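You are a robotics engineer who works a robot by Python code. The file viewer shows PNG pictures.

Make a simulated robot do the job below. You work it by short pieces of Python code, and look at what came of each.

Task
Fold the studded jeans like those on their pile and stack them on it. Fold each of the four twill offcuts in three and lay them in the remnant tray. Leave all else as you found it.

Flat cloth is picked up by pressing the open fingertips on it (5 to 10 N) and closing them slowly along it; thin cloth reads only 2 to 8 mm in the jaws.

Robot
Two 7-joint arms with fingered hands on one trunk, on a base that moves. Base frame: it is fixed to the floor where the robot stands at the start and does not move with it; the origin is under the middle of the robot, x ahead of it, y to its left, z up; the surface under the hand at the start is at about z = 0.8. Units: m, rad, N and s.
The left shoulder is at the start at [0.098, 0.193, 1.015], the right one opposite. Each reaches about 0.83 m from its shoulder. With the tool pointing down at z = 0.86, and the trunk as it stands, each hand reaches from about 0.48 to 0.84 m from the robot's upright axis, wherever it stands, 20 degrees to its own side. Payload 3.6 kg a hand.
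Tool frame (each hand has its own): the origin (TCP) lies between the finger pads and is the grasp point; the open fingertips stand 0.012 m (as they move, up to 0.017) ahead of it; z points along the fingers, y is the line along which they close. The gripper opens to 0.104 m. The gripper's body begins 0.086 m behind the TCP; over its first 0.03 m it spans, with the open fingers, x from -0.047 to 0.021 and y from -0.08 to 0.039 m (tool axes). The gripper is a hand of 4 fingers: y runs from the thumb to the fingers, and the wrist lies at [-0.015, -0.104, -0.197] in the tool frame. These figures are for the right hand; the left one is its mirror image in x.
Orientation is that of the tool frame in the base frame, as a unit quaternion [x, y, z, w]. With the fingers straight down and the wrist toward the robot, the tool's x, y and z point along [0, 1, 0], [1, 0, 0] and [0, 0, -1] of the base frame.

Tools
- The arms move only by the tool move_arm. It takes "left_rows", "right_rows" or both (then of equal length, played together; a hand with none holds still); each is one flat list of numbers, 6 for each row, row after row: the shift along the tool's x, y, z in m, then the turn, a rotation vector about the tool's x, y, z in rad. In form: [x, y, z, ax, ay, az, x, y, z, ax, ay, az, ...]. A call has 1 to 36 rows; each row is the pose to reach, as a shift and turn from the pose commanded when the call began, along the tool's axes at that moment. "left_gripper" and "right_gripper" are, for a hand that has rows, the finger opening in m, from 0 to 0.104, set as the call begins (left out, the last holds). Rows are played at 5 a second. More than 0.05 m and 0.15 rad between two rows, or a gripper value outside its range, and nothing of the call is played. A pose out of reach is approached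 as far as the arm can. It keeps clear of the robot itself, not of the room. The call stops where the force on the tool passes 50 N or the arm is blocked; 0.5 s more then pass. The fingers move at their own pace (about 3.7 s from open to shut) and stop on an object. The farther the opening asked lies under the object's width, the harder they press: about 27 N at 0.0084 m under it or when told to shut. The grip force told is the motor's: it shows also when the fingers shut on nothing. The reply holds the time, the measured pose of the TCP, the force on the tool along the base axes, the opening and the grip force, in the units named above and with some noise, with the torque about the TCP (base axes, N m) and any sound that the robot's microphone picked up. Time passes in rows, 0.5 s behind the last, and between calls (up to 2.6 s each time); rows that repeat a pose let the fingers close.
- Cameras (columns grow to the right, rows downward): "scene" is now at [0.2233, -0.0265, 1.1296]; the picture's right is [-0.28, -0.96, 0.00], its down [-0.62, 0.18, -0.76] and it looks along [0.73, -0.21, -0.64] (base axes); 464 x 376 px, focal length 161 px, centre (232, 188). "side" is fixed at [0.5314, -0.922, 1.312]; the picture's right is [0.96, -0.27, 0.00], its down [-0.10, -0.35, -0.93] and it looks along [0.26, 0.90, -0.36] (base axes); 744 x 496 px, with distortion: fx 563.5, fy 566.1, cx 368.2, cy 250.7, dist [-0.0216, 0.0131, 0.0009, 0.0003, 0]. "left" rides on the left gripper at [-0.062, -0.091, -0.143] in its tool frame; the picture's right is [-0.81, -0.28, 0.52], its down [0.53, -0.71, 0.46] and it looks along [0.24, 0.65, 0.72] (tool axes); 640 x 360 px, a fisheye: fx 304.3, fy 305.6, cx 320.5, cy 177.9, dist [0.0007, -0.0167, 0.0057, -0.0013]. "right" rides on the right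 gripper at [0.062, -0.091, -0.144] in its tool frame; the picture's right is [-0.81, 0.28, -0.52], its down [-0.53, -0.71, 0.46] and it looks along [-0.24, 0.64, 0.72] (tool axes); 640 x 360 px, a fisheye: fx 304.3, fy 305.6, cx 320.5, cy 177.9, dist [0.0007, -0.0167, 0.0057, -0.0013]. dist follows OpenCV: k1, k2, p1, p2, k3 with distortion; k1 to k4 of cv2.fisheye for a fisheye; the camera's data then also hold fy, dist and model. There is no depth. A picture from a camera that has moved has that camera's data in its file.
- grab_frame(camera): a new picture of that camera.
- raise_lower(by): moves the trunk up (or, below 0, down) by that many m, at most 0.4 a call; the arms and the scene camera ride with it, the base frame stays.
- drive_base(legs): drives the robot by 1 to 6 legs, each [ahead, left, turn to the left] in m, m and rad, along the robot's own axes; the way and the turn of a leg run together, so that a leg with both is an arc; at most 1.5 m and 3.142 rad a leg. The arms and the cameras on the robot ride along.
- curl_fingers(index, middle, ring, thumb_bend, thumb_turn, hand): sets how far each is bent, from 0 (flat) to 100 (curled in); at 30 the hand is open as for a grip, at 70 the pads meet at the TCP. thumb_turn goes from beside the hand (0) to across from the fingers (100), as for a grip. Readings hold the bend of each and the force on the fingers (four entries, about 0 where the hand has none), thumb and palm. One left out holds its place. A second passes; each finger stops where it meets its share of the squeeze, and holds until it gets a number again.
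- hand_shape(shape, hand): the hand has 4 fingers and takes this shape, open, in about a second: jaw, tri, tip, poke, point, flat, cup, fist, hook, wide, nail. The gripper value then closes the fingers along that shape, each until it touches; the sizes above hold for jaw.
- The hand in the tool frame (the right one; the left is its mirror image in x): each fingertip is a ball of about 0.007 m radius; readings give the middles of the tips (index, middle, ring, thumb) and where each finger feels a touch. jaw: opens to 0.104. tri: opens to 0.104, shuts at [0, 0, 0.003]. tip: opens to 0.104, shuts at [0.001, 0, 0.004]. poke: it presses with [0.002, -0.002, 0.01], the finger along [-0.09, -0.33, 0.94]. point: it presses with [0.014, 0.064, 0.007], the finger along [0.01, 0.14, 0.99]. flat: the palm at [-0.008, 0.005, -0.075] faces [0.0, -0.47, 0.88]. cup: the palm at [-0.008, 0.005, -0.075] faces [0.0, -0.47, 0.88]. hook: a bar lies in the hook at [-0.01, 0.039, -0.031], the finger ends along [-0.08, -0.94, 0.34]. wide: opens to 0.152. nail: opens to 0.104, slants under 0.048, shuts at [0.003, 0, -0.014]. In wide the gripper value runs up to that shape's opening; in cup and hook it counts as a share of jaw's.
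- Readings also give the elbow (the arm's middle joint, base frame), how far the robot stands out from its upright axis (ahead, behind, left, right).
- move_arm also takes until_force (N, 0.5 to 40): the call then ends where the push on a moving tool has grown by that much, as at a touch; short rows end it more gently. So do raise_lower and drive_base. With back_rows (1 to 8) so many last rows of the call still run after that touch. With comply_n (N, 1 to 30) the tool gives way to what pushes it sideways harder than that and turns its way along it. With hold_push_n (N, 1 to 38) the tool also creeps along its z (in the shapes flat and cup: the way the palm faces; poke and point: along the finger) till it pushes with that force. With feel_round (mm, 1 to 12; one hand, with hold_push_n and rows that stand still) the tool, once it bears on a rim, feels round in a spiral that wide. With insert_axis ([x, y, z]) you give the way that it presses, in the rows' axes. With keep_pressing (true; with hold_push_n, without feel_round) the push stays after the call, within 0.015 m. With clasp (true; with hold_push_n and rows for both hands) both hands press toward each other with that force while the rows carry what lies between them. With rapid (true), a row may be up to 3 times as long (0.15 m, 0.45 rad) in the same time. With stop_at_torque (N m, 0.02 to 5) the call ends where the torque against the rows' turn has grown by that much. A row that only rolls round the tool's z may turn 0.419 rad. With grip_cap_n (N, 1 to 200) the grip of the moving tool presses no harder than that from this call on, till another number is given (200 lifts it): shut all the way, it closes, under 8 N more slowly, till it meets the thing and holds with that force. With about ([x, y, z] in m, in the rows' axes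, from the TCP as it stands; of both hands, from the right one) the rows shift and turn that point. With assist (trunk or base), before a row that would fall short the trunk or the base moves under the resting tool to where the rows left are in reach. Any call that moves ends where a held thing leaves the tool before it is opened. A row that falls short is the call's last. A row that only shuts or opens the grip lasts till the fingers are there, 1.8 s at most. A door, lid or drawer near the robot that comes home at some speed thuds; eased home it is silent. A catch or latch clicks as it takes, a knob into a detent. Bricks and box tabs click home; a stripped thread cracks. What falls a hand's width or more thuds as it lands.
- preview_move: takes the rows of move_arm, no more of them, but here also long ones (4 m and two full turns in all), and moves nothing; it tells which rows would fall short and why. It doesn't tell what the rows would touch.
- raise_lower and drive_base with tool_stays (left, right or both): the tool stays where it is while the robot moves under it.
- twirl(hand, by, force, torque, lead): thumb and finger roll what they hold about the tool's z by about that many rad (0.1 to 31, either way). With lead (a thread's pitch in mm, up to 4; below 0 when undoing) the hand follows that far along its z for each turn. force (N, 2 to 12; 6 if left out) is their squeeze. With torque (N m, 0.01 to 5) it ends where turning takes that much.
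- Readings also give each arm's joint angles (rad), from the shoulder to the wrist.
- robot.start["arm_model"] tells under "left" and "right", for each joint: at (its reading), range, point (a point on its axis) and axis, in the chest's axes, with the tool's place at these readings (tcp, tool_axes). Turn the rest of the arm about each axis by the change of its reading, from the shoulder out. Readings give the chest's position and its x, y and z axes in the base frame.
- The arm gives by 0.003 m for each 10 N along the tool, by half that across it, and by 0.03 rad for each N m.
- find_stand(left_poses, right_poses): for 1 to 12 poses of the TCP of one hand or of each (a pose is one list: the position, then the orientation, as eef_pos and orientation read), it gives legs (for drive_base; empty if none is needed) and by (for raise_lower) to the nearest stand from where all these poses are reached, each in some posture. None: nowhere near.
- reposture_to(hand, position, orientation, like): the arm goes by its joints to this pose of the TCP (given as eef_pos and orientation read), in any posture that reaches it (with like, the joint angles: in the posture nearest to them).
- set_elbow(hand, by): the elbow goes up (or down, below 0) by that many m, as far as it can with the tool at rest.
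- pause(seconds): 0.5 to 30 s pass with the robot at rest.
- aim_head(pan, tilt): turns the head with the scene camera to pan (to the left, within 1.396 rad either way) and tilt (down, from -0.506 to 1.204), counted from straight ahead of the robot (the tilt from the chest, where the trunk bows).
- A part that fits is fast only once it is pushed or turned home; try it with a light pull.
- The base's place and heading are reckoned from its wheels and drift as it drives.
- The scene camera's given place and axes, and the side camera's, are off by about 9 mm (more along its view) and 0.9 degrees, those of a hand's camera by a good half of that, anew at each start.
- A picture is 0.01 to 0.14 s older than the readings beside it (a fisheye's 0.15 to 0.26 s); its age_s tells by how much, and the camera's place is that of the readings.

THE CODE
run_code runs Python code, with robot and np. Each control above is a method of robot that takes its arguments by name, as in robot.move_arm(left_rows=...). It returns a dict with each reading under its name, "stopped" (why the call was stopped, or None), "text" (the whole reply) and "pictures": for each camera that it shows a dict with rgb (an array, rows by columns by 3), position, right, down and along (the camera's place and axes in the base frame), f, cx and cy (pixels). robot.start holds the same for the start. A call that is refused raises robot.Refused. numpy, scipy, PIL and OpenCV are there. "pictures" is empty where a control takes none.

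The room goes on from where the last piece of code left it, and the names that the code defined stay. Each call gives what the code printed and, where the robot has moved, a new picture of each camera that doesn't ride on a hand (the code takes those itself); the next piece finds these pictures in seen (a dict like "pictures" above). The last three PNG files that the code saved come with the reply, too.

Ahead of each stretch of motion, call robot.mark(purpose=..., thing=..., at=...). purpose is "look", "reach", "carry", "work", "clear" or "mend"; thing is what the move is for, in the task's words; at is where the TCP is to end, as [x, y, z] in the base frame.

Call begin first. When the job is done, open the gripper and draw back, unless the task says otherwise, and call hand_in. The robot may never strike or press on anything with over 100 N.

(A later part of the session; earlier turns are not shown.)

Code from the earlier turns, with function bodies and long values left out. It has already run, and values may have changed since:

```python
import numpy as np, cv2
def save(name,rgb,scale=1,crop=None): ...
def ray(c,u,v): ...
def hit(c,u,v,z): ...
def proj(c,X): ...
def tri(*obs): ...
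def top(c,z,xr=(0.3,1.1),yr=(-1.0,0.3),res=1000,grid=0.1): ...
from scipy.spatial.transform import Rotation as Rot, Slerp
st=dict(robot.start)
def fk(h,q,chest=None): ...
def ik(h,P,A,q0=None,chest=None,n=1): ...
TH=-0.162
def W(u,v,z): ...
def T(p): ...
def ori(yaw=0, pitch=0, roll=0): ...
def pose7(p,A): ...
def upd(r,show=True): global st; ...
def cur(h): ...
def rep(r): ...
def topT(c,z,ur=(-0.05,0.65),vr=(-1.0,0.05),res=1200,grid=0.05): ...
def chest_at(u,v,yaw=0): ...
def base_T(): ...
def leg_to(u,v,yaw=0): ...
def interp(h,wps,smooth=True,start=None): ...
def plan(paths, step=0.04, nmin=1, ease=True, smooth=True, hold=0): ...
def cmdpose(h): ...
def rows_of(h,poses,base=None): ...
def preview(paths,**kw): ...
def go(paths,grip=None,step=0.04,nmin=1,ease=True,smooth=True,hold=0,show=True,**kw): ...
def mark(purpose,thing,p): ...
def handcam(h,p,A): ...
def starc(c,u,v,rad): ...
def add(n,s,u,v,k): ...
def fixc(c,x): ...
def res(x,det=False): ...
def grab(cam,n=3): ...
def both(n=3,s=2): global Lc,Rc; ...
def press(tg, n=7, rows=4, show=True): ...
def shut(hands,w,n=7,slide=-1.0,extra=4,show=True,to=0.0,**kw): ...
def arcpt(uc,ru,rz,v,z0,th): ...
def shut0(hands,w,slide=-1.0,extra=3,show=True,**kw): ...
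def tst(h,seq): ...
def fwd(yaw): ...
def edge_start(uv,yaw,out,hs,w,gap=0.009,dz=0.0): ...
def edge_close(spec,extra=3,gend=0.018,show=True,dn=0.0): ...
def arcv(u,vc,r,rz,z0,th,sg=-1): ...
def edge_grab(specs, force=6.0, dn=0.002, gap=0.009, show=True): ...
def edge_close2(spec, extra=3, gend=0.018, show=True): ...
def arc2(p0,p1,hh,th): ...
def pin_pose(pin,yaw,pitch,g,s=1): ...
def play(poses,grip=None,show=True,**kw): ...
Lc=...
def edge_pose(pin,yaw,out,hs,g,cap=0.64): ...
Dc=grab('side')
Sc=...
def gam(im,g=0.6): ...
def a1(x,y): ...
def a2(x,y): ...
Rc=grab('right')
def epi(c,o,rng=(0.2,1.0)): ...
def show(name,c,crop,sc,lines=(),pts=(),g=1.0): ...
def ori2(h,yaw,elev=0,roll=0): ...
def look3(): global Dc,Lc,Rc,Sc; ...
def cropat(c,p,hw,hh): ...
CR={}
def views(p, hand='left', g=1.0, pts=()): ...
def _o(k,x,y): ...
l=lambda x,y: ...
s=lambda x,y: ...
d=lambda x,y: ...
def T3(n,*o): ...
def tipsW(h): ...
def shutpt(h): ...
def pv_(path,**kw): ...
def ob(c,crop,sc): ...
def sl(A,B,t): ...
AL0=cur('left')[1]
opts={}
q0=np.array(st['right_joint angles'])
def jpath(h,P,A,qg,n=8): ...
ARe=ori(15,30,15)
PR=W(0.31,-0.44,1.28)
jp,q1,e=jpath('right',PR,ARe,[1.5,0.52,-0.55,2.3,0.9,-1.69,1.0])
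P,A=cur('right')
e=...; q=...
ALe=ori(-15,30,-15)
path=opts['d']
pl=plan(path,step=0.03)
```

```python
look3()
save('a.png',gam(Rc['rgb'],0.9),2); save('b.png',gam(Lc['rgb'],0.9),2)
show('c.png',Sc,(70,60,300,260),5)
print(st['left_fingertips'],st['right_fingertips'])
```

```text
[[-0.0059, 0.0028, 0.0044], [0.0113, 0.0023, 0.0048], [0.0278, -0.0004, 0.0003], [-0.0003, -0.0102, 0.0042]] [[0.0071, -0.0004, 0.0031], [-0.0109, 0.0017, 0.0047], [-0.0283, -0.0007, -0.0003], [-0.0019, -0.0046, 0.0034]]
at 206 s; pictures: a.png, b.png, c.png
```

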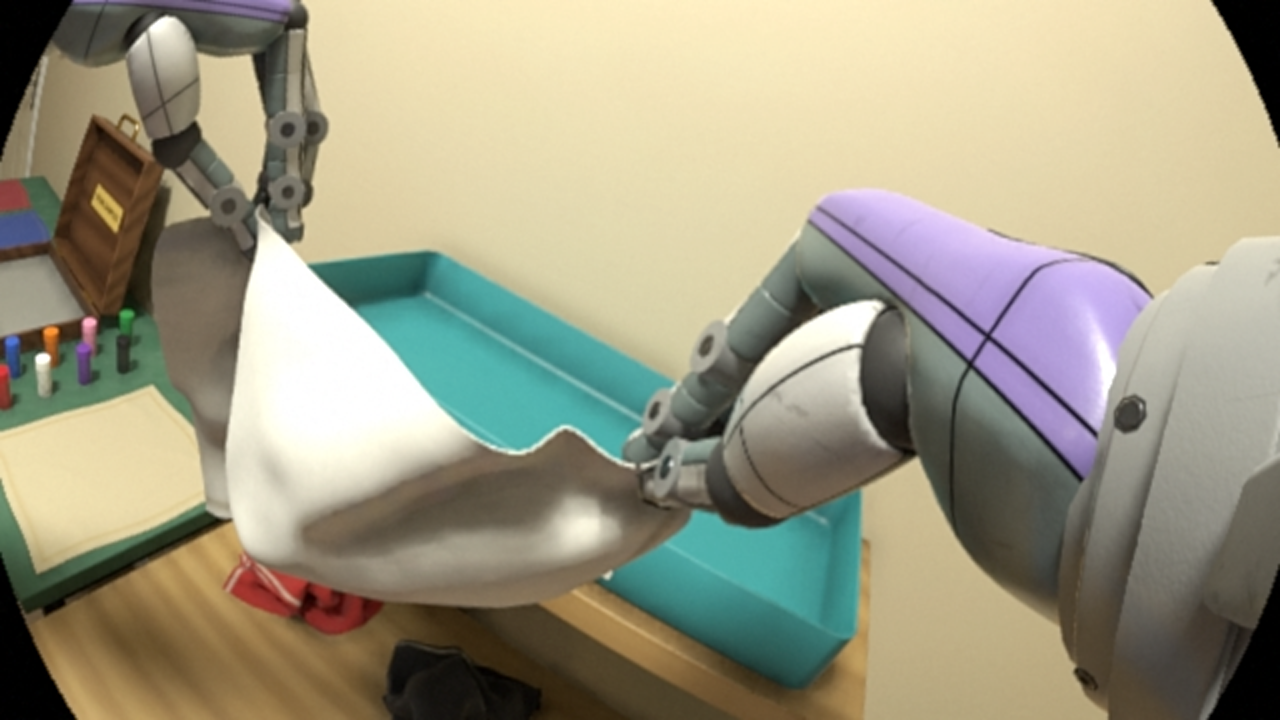

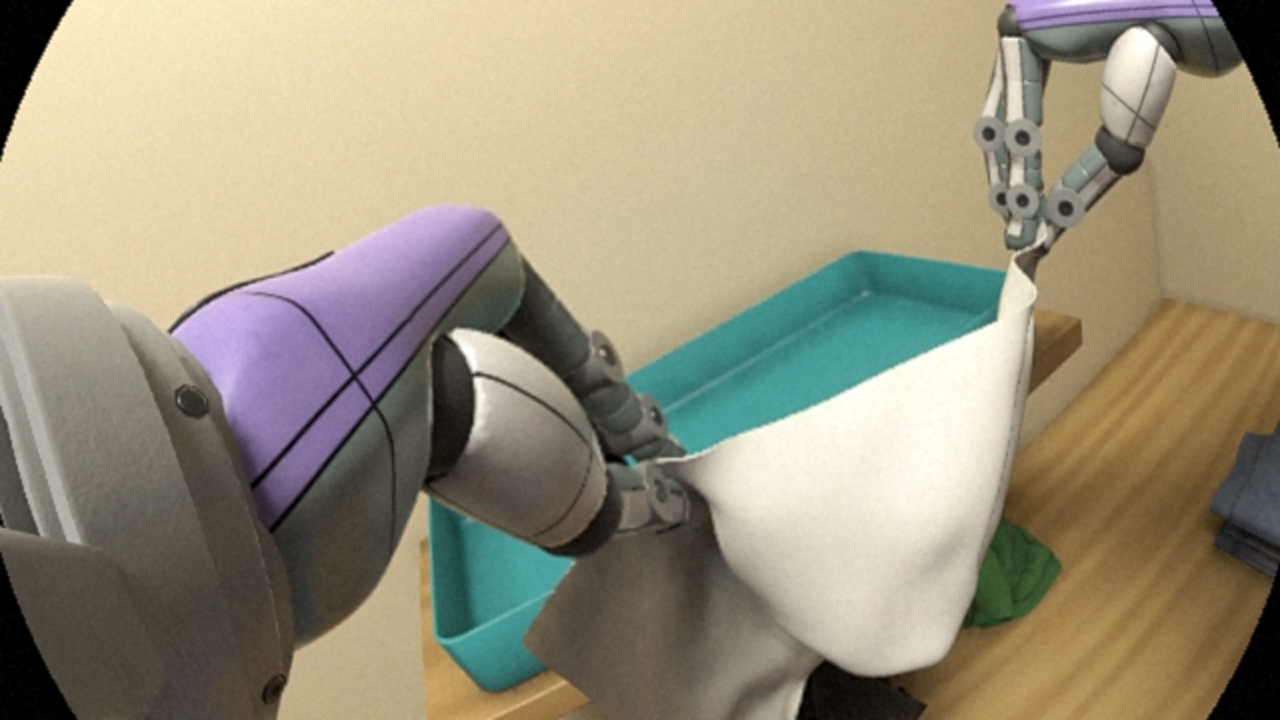

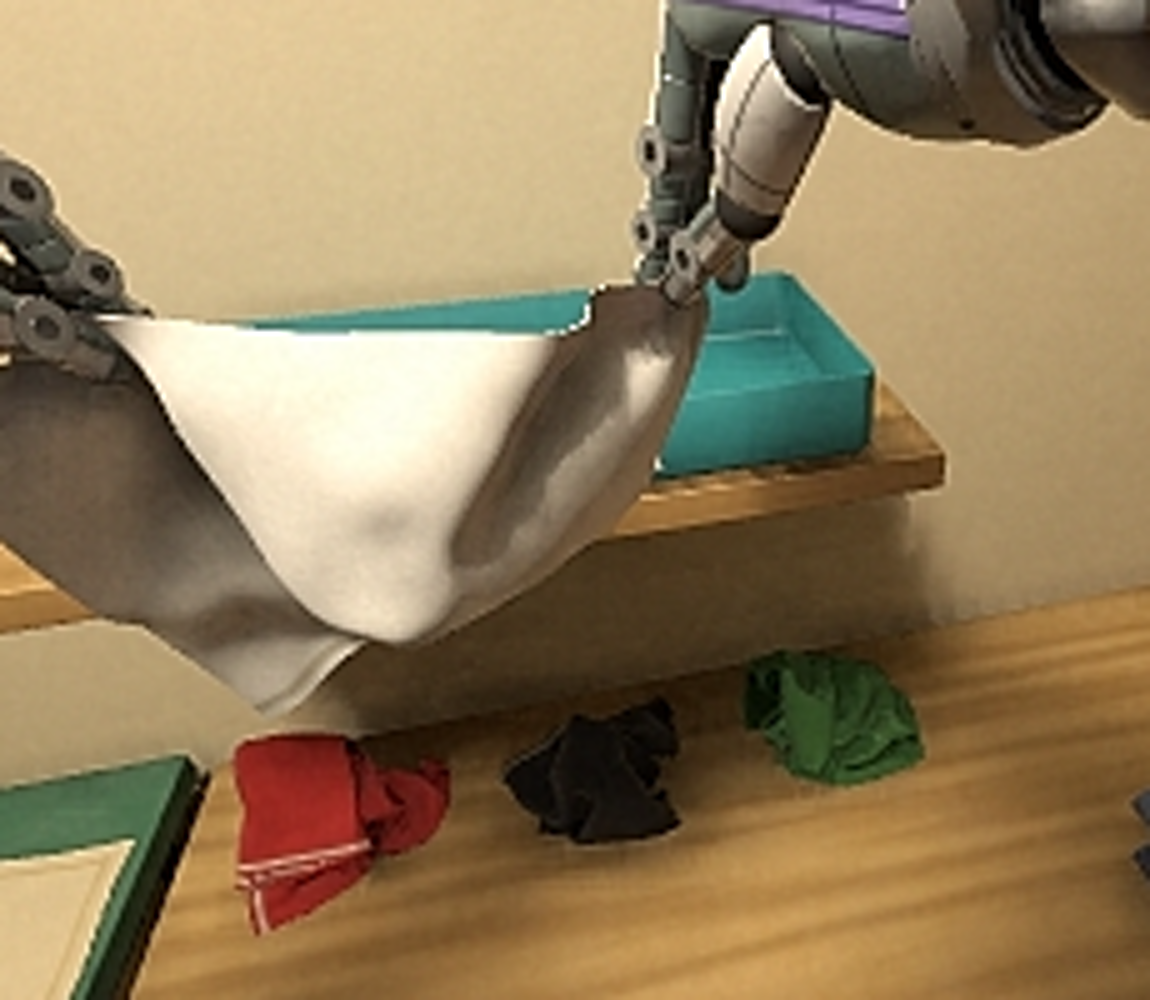

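```python
mark('mend','white twill offcut, extra layer caught',cur('left')[0])
print({k:v for k,v in st.items() if 'bend' in k or 'finger' in k})
r=upd(robot.curl_fingers(middle=50,ring=50,hand='left'))
print(st['left_fingertips'])
```

```text
{'left_finger_force': 26.9, 'left_bend': [70.0, 71.0, 72.0, 70.0, 100.0], 'left_finger forces': [0.1, 0.1, 0.0, 0.0, 0.1, 0.0], 'left_fingertips': [[-0.0059, 0.0028, 0.0044], [0.0113, 0.0023, 0.0048], [0.0278, -0.0004, 0.0003], [-0.0003, -0.0102, 0.0042]], 'right_finger_force': 27.1, 'right_bend': [71.0, 71.0, 72.0, 70.0, 100.0], 'right_finger forces': [0.1, 0.0, 0.1, 0.1, 0.0, 0.0], 'right_fingertips': [[0.0071, -0.0004, 0.0031], [-0.0109, 0.0017, 0.0047], [-0.0283, -0.0007, -0.0003], [-0.0019, -0.0046, 0.0034]]}
t 207.6 stopped: None
  left uvz [ 0.31 -0.25  1.28] F [-1.5, 0.7, 0.2] w 0.017 g 0.1 q [1.44, 0.78, -0.38, 2.25, 1.04, -1.46, 0.79] elb [0.09 0.04 1.17]
  right uvz [ 0.31 -0.44  1.28] F [0.2, 0.8, -0.1] w 0.0 g 26.8 q [2.44, 1.03, -1.63, 2.26, 1.06, -0.9, 1.32] elb [ 0.04 -0.81  1.34]
   ['left_mean force: [-1.21, 1.61, 0.19]', 'right_mean force: [0.02, -0.07, -0.1]']
[[-0.0052, -0.0099, -0.0008], [0.0109, 0.0326, 0.0037], [0.0274, 0.0282, 0.0003], [0.0043, 0.0203, -0.0103]]
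at 208 s; pictures: scene, side
```

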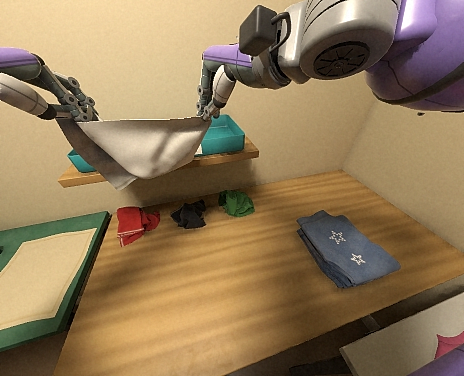

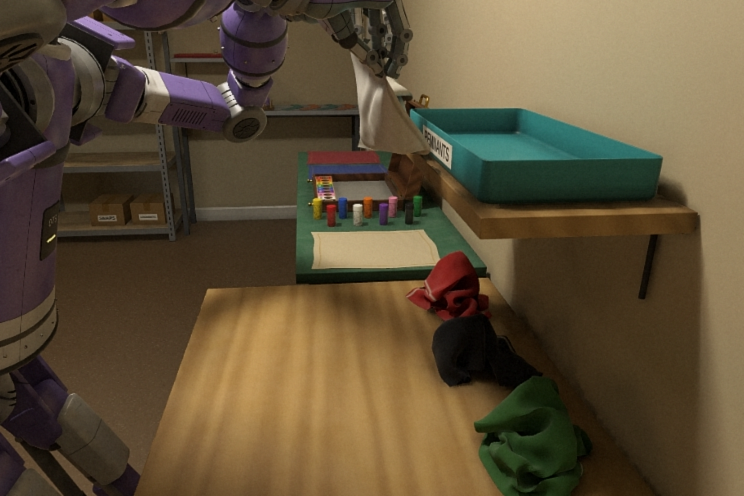

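```python
ALc=ori2('left',-80,-22,10)
path={'left':[(W(0.295,-0.265,1.19),sl(cur('left')[1],ALc,0.55)),(W(0.275,-0.315,1.125),ALc)],'right':[(W(0.295,-0.41,1.29),ori(15,28,8)),(W(0.285,-0.39,1.295),ori(15,25,0))]}
pl=plan(path,step=0.03); print(np.round([np.linalg.norm(a[0]-b[0]) for a,b in zip(pl['left'],pl['right'])],3))
n,t=pv_(path,step=0.03); print(t)
if 'every row' in t:
    mark('mend','white twill offcut, extra layer caught',path['left'][-1][0])
    go(path,step=0.03)
    look3(); views(W(0.28,-0.32,1.14))
```

```text
[0.187 0.182 0.178 0.176 0.175 0.176 0.177 0.178 0.18  0.184 0.186]
every row is in reach
t 212.8 stopped: None
  left uvz [ 0.275 -0.314  1.125] F [-2.8, 3.4, 2.2] w 0.0186 g 0.1 q [0.53, 0.57, -0.15, 2.36, 0.91, -0.94, 1.14] elb [-0.05 -0.01  0.99]
  right uvz [ 0.285 -0.39   1.295] F [0.5, -0.1, -0.2] w 0.0 g 26.9 q [2.61, 0.68, -1.63, 2.2, 1.17, -1.28, 1.43] elb [ 0.08 -0.74  1.41]
   ["left joints allow a turn about the tool's z of: [0.349, -1.92]", "right joints allow a turn about the tool's z of: [2.094, -3.84]"]
  err left [-0.      0.0009 -0.0002] 0.006
  err right [ 0.0005 -0.0002 -0.0001] 0.004
at 213 s; pictures: scene, side, a.png, b.png, c.png
```

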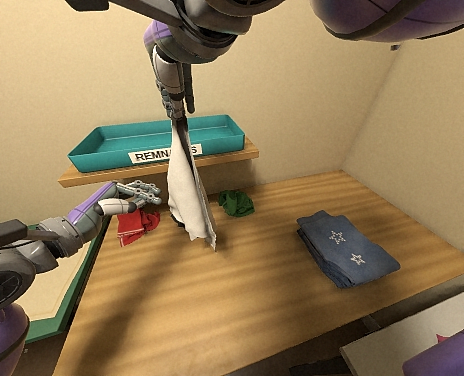

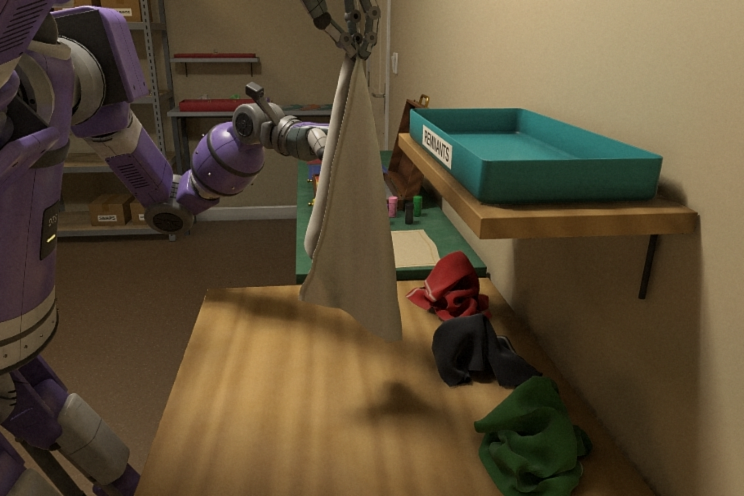

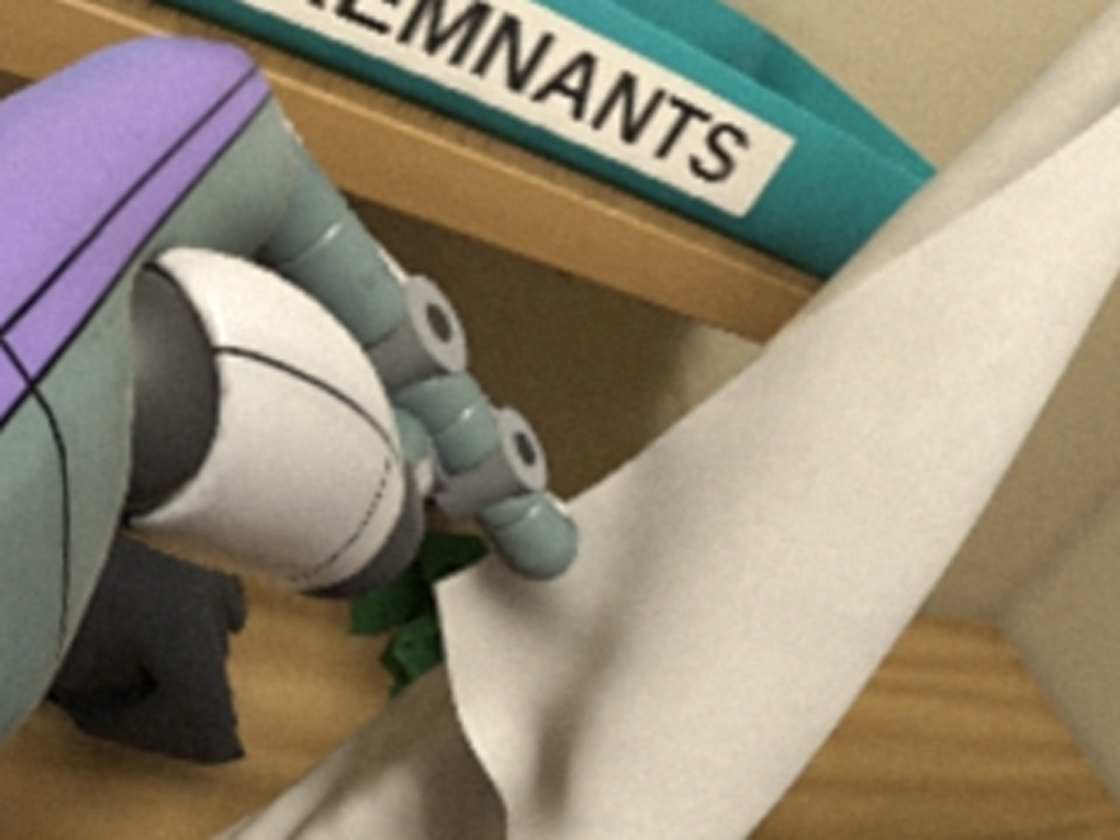

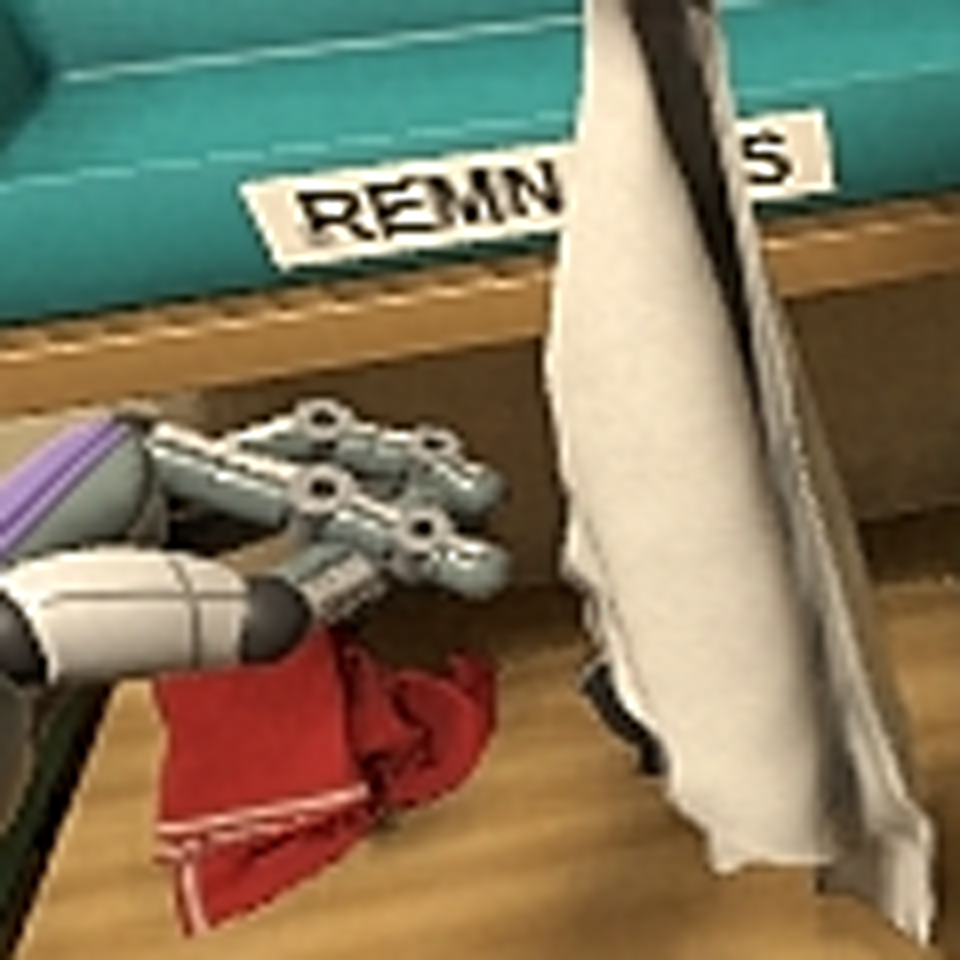

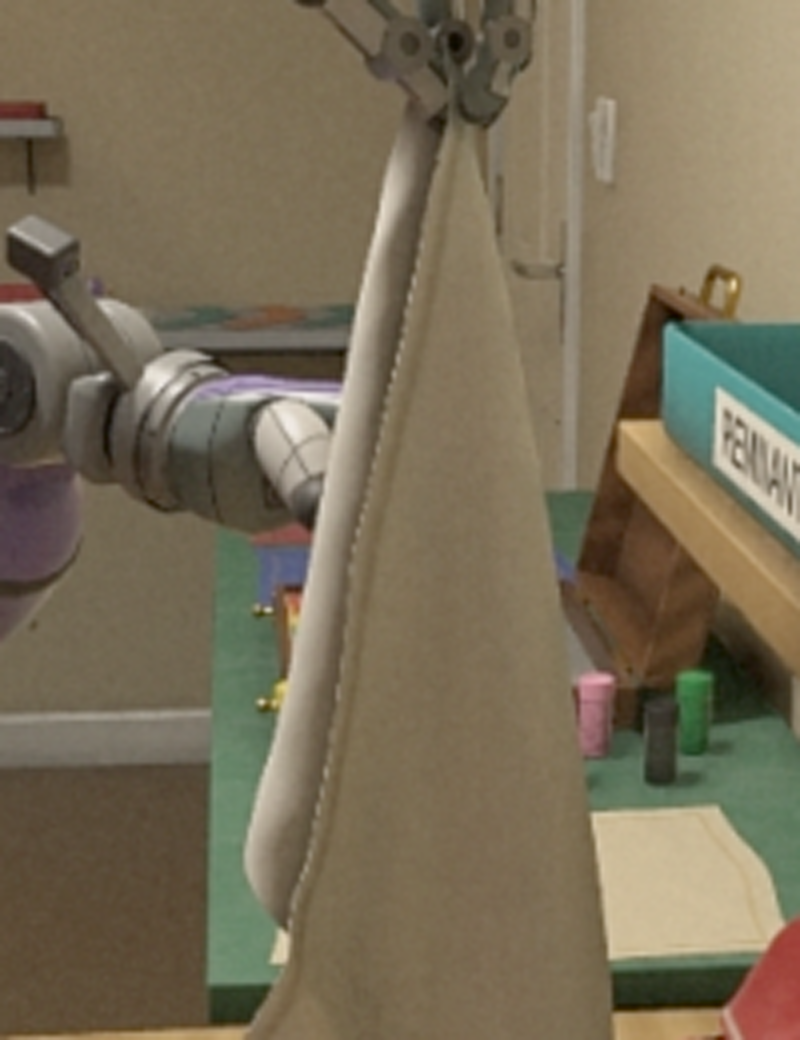

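```python
look3(); views(W(0.30,-0.35,1.08))
C3=T3('C3',(Lc,*[0,0]),(Sc,0,0)) if False else None
```

```text
at 216 s; pictures: a.png, b.png, c.png
```

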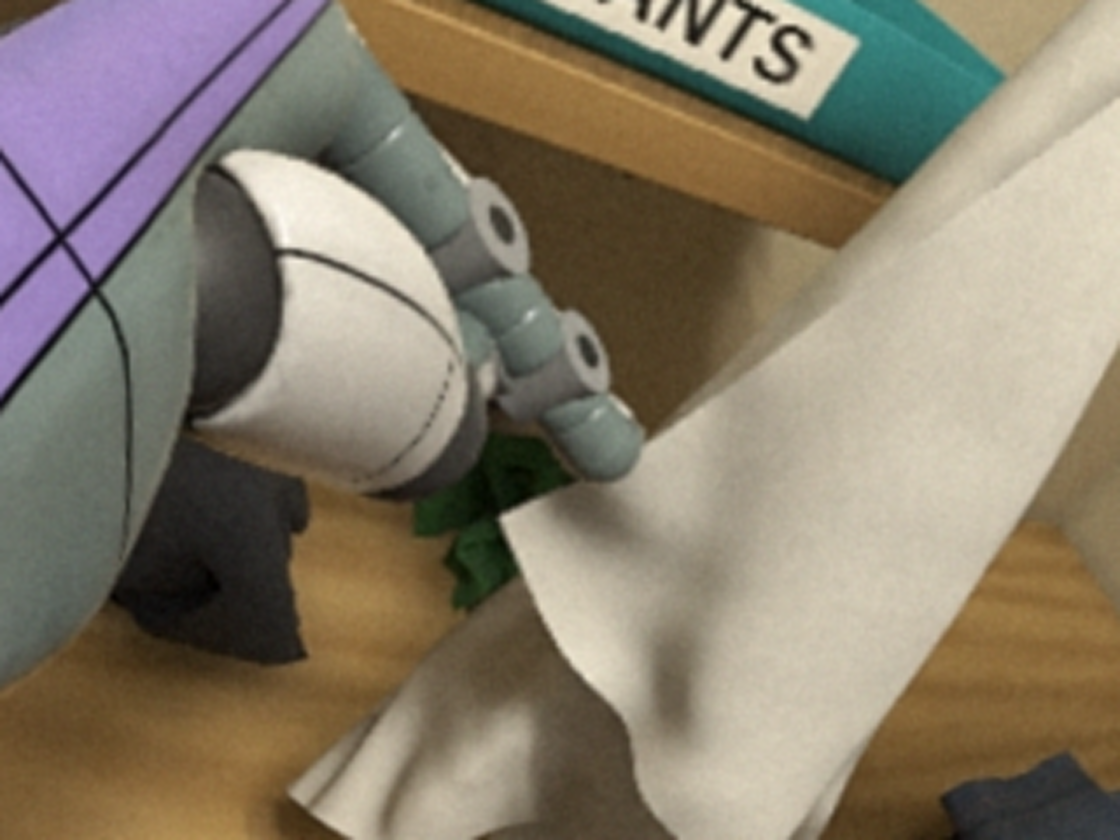

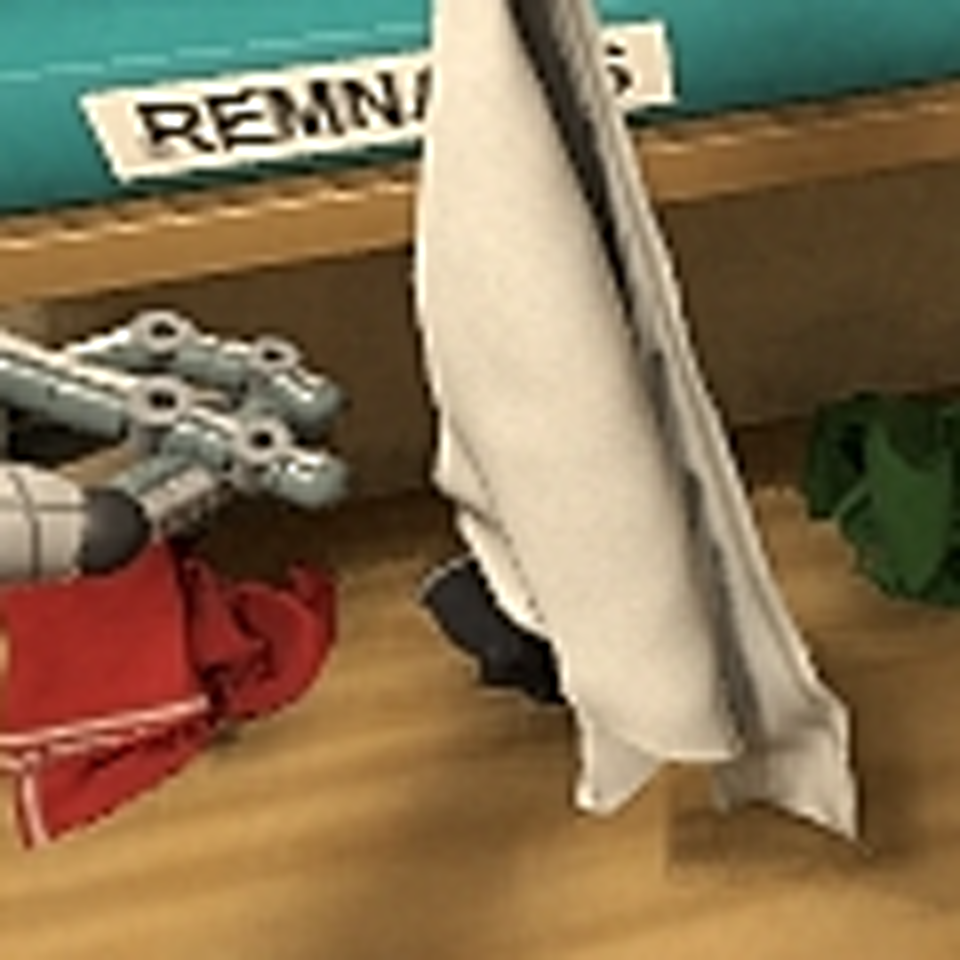

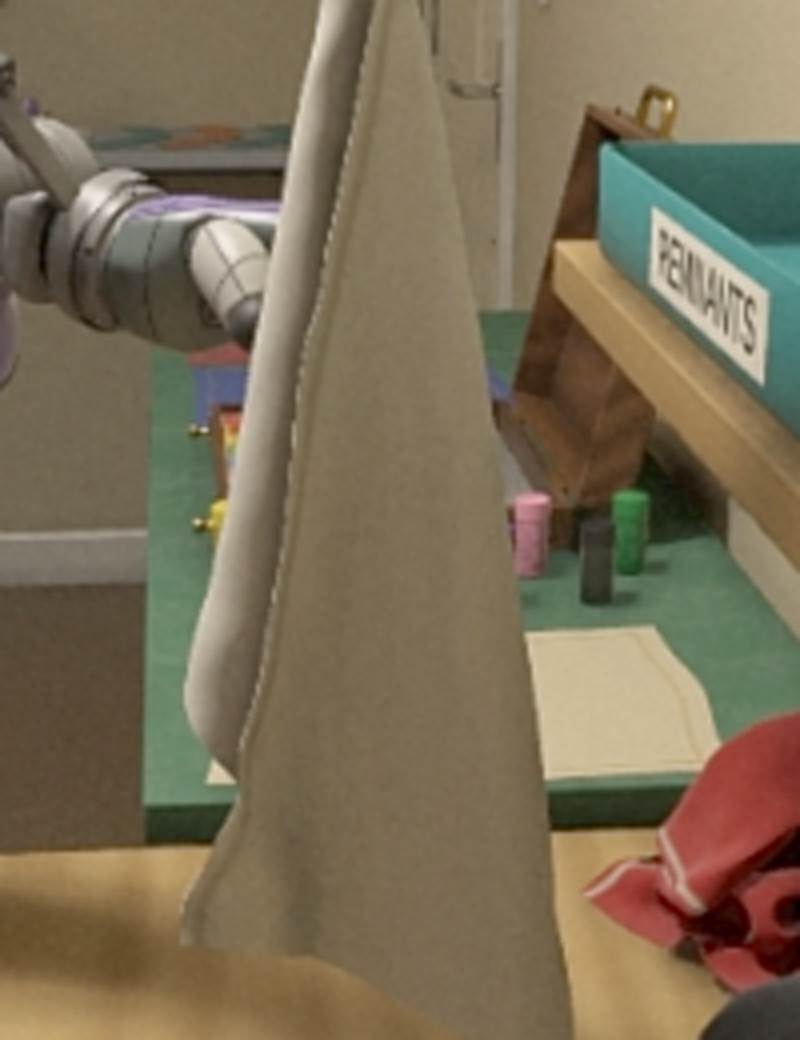

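```python
C3=T3('C3',l(500,515),s(437,482)); E=T3('long edge',l(625,718),s(555,640)); C1=T3('C1',l(288,795),s(585,812))
C2=T3('C2',s(857,842),d(185,945))
P=shutpt('right')
print([round(float(np.linalg.norm(P-x)),3) for x in (C3,C2,C1)])
def epis(o,c,k):
    c_,cr,sc=CR[k]; return epi(c,o,(0.1,0.6))
c_,cr,sc=CR['s']; show('b.png',c_,cr,sc,lines=[epi(Sc,l(500,515),(0.1,0.6)),epi(Sc,l(288,795),(0.1,0.6)),epi(Sc,l(625,718),(0.1,0.6)),epi(Sc,l(750,370),(0.1,0.6))])
```

```text
C3 [ 0.297 -0.335  1.08 ] [0.0063, 0.0063]
long edge [ 0.252 -0.363  1.059] [0.0006, 0.0006]
C1 [ 0.305 -0.349  0.896] [0.0043, 0.0043]
C2 [ 0.216 -0.444  0.964] [0.0012, 0.0012]
[0.219, 0.34, 0.398]
at 216 s; pictures: b.png
```

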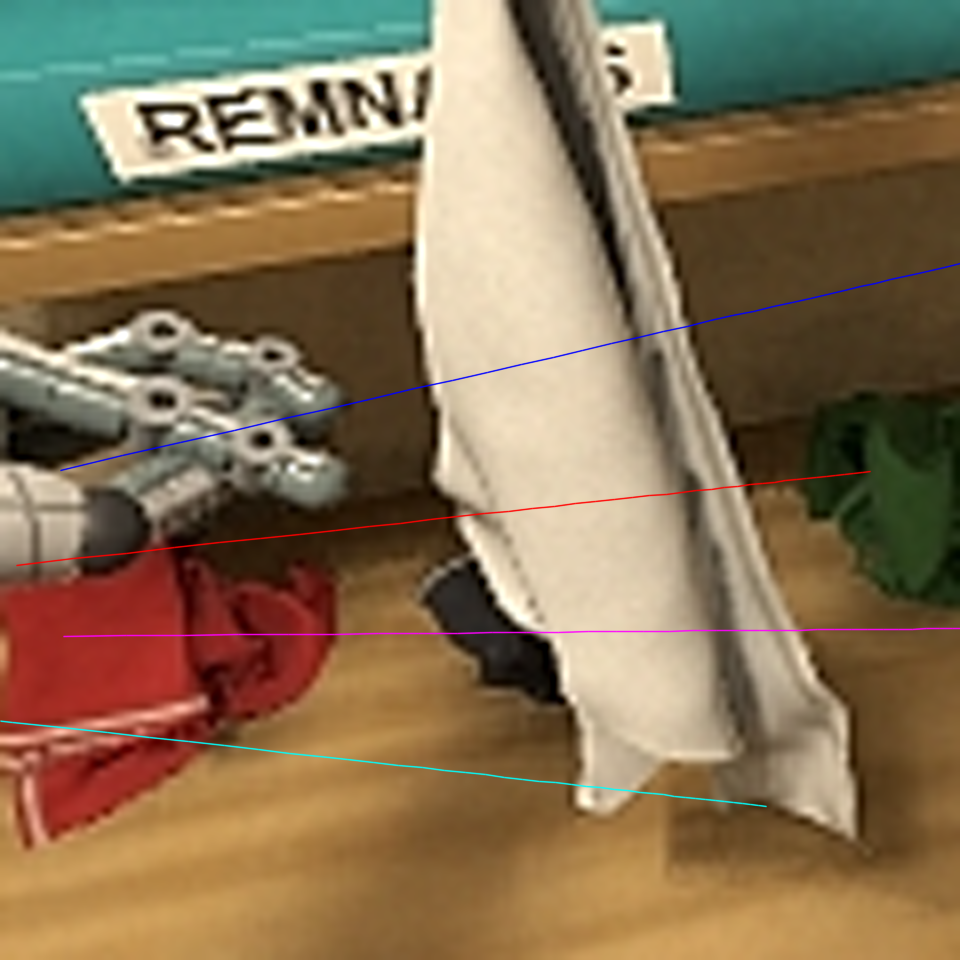

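```python
C3=T3('C3',l(500,515),s(457,515))
ALc=ori2('left',-82,-15,5)
path={'left':[(W(0.272,-0.285,1.10),ALc)],'right':[(W(0.32,-0.395,1.295),ori(85,28,0))]}
n,t=pv_(path,step=0.03); print(t)
if 'every row' in t:
    mark('reach','white twill offcut, second corner',W(0.28,-0.36,1.085))
    go(path,grip={'left':0.032},step=0.03)
```

```text
C3 [ 0.298 -0.338  1.071] [0.0009, 0.0009]
every row is in reach
t 221.1 stopped: None
  left uvz [ 0.272 -0.285  1.1  ] F [-2.9, 3.7, 2.4] w 0.0307 g 0.0 q [0.38, 0.62, -0.06, 2.27, 1.16, -0.76, 0.99] elb [-0.09  0.    1.  ]
  right uvz [ 0.32  -0.395  1.295] F [0.4, -0.6, -0.7] w 0.0 g 27.3 q [2.08, 0.74, -1.25, 1.52, 2.36, -1.07, -0.68] elb [ 0.12 -0.75  1.3 ]
   ["left joints allow a turn about the tool's z of: [0.175, -2.094]", "right joints allow a turn about the tool's z of: [3.665, -1.222]"]
  err left [ 0.0004  0.0001 -0.0005] 0.002
  err right [-0.0003 -0.0002  0.0002] 0.007
at 221 s; pictures: scene, side
```

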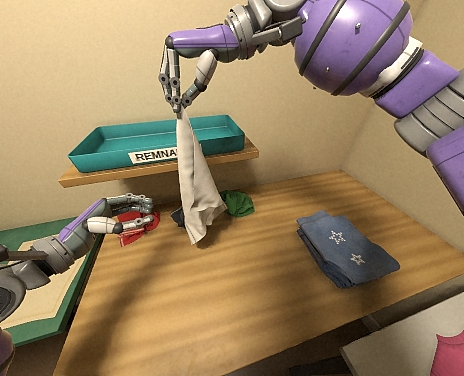

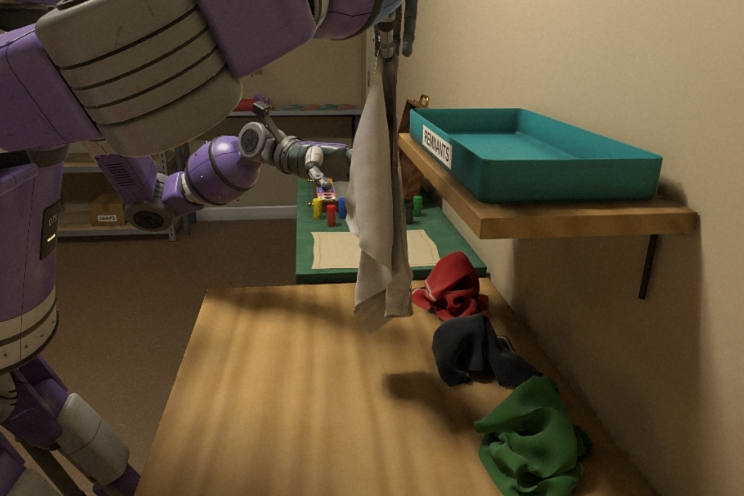

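```python
look3(); views(W(0.28,-0.35,1.08)); print(st['left_fingertips'])
```

```text
[[-0.0062, 0.0227, 0.0042], [0.0109, 0.023, 0.0038], [0.0281, 0.0232, 0.0012], [-0.0001, -0.0241, 0.003]]
at 222 s; pictures: a.png, b.png, c.png
```

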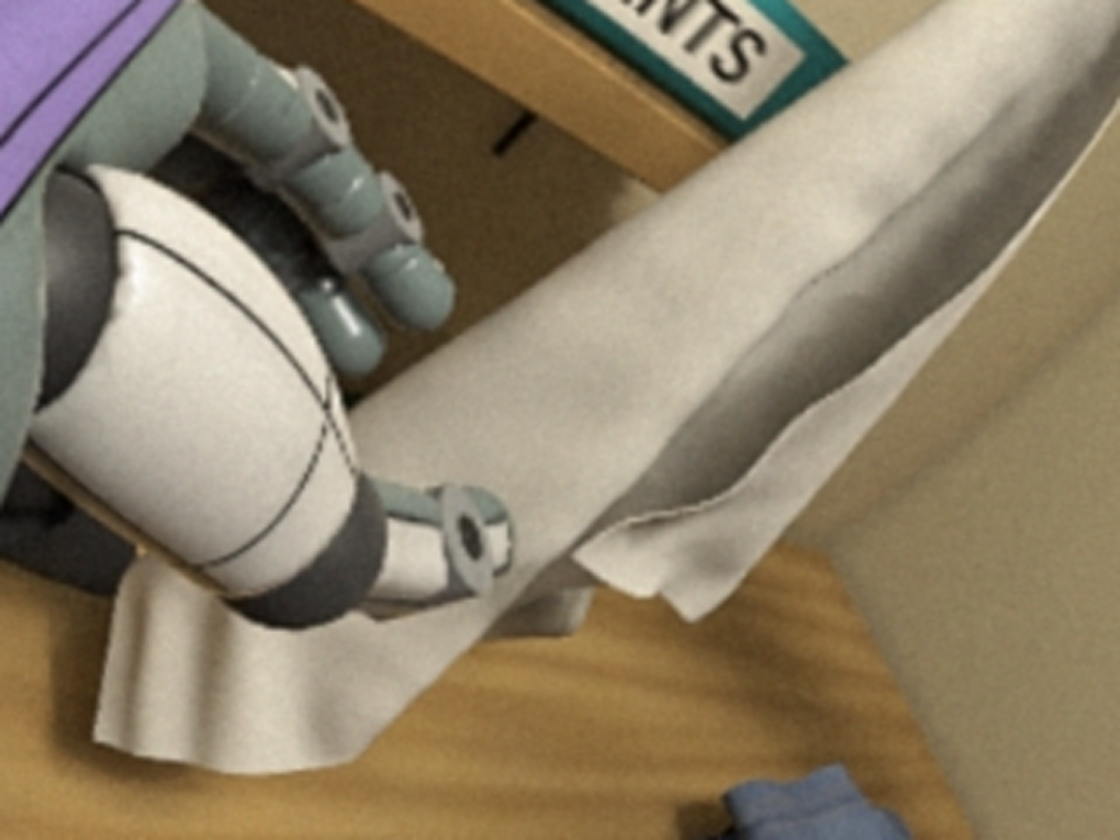

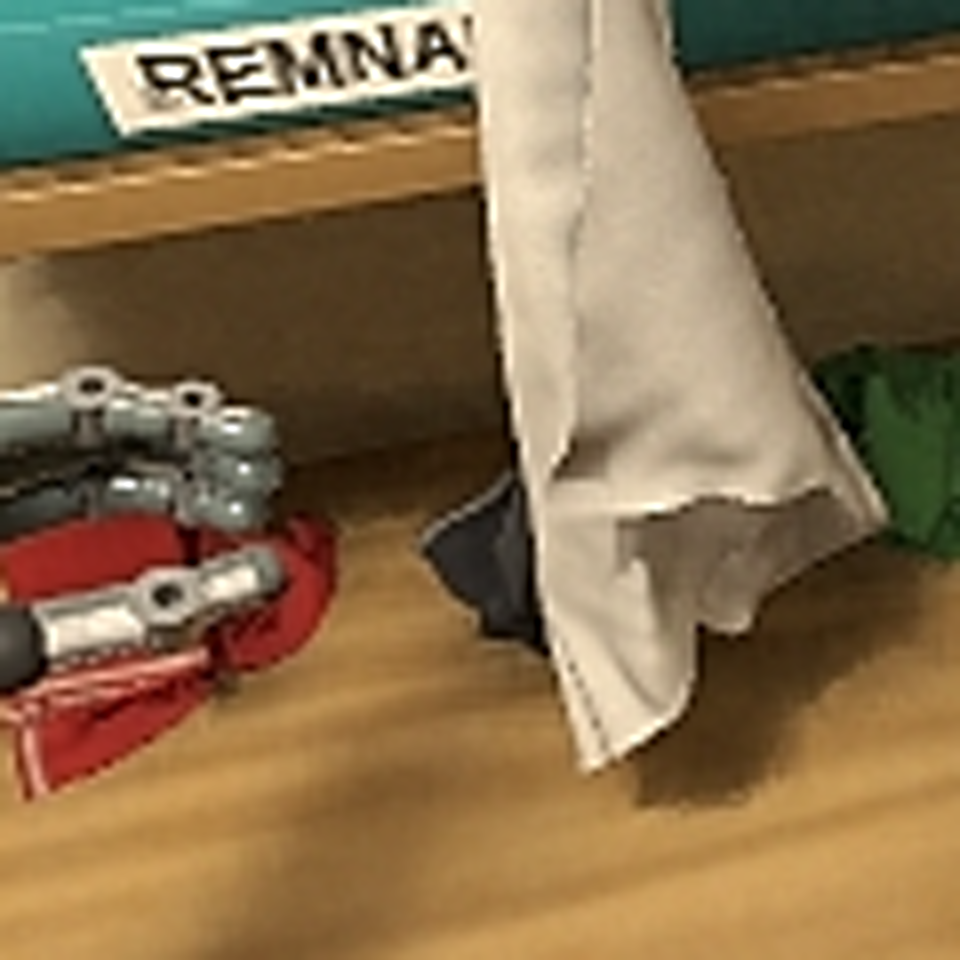

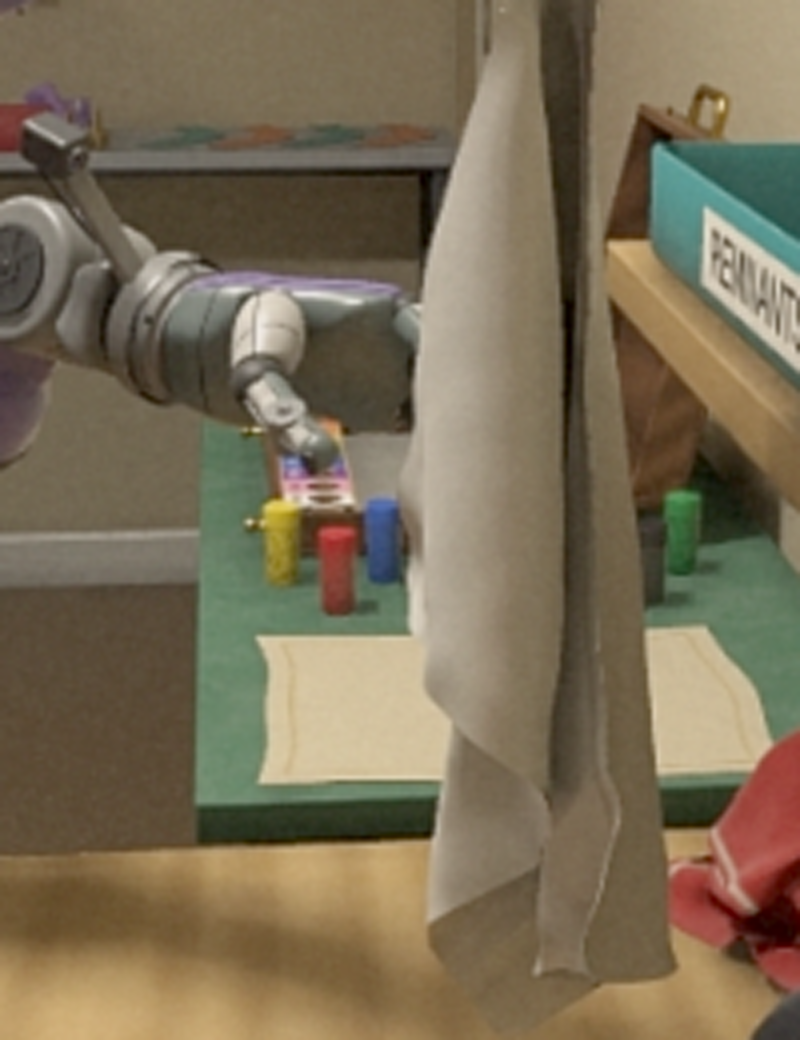

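```python
look3(); views(W(0.28,-0.35,1.08))
def lines(*pts):
    c_,cr,sc=CR['s']; show('b.png',c_,cr,sc,lines=[epi(Sc,l(*p),(0.1,0.6)) for p in pts])
    c_,cr,sc=CR['d']; show('c.png',c_,cr,sc,lines=[epi(Dc,l(*p),(0.1,0.6)) for p in pts],g=0.7)
lines((575,555),(660,595),(735,490),(95,738))
```

```text
at 222 s; pictures: a.png, b.png, c.png
```

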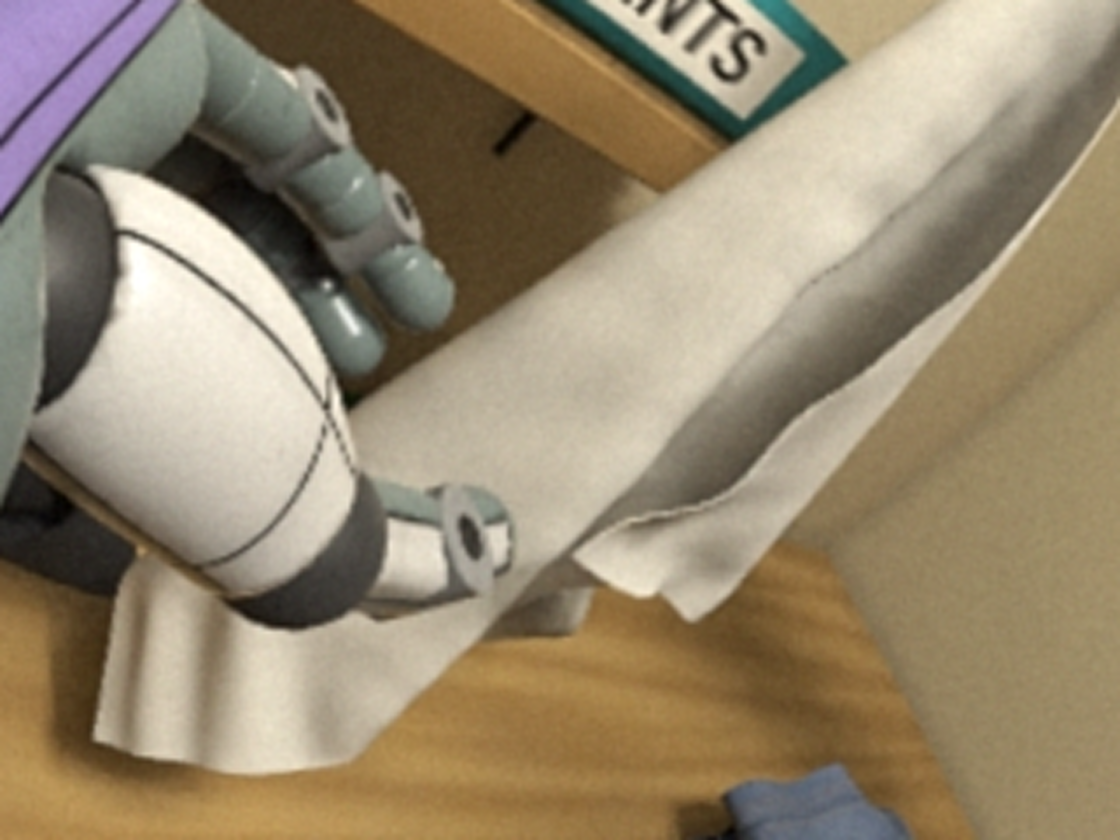

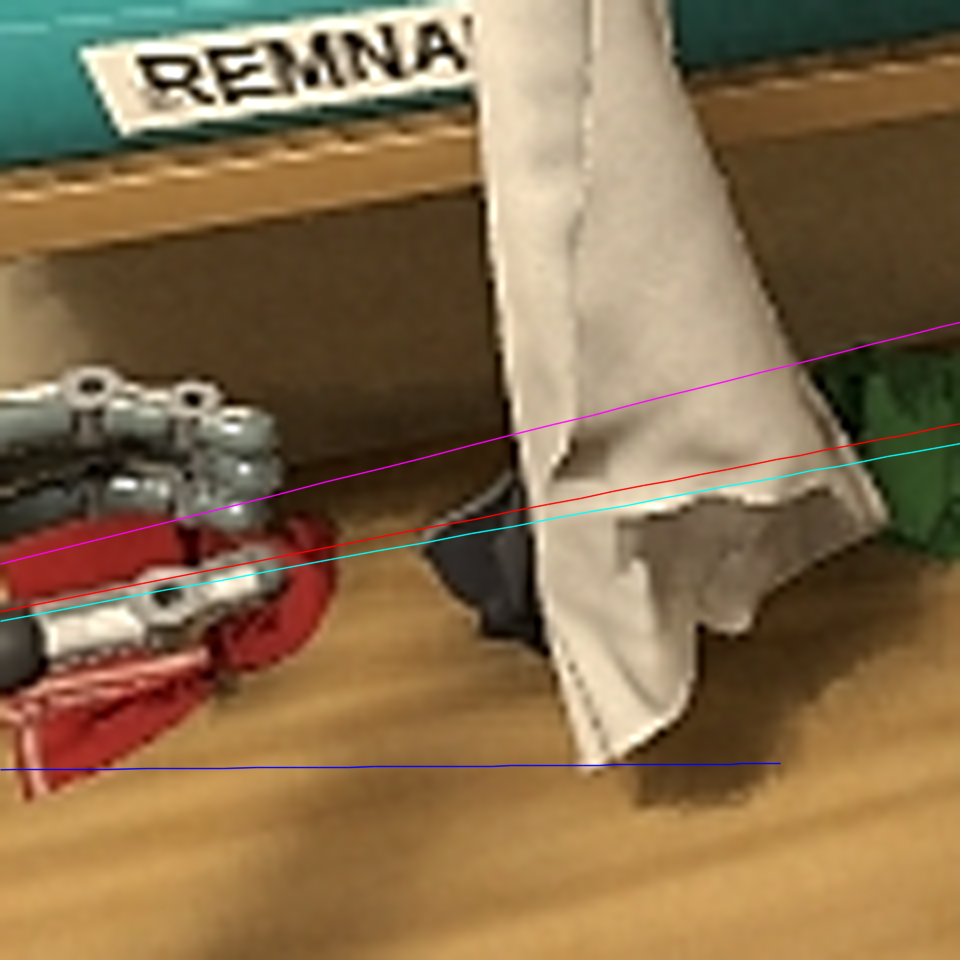

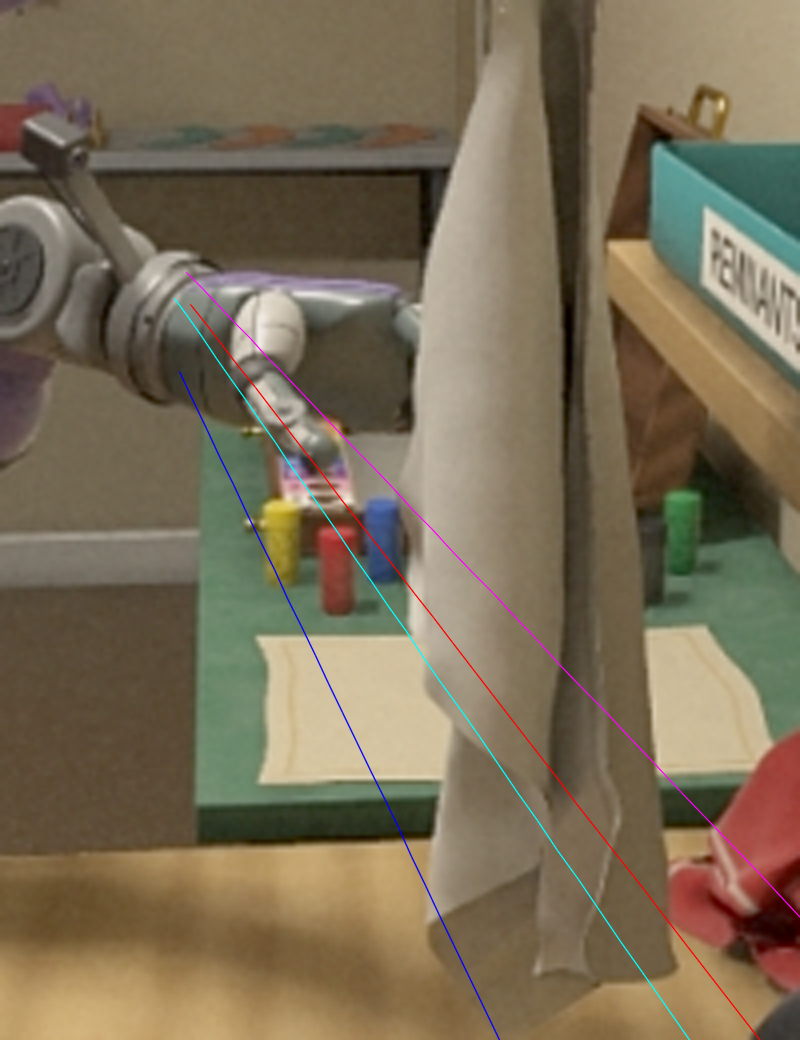

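```python
C3=T3('C3',l(575,555),s(545,508)); El=T3('long',l(660,595),s(640,512)); Es=T3('short',l(735,490),s(575,420)); T3('C1',l(95,738),s(588,770))
un=lambda x:x/np.linalg.norm(x)
def corner_pose(h,C,El,Es,bite=0.017):
    a=un(El-C); b=un(Es-C); n=un(np.cross(a,b)); 
    if n@fwd(0)<0: n=-n
    pin=C+bite*(a+b)/np.sqrt(1-(a@b)**2)
    Rt=Rot.from_euler('z',-TH).as_matrix()
    print('long',(Rt@a).round(2),'short',(Rt@b).round(2),'n',(Rt@n).round(2),'pin',T(pin).round(3)); return pin,a,b,n
pin,a,b,n=corner_pose('left',C3,El,Es)
```

```text
C3 [ 0.276 -0.364  1.069] [0.0002, 0.0002]
long [ 0.267 -0.392  1.069] [0.0008, 0.0008]
short [ 0.272 -0.379  1.106] [0.0005, 0.0005]
C1 [ 0.316 -0.346  0.867] [0.0003, 0.0003]
long [-0.3  -0.95  0.01] short [-0.1  -0.38  0.92] n [ 0.95 -0.3  -0.02] pin [ 0.269 -0.389  1.086]
at 222 s; pictures: none, as the robot has not moved
```

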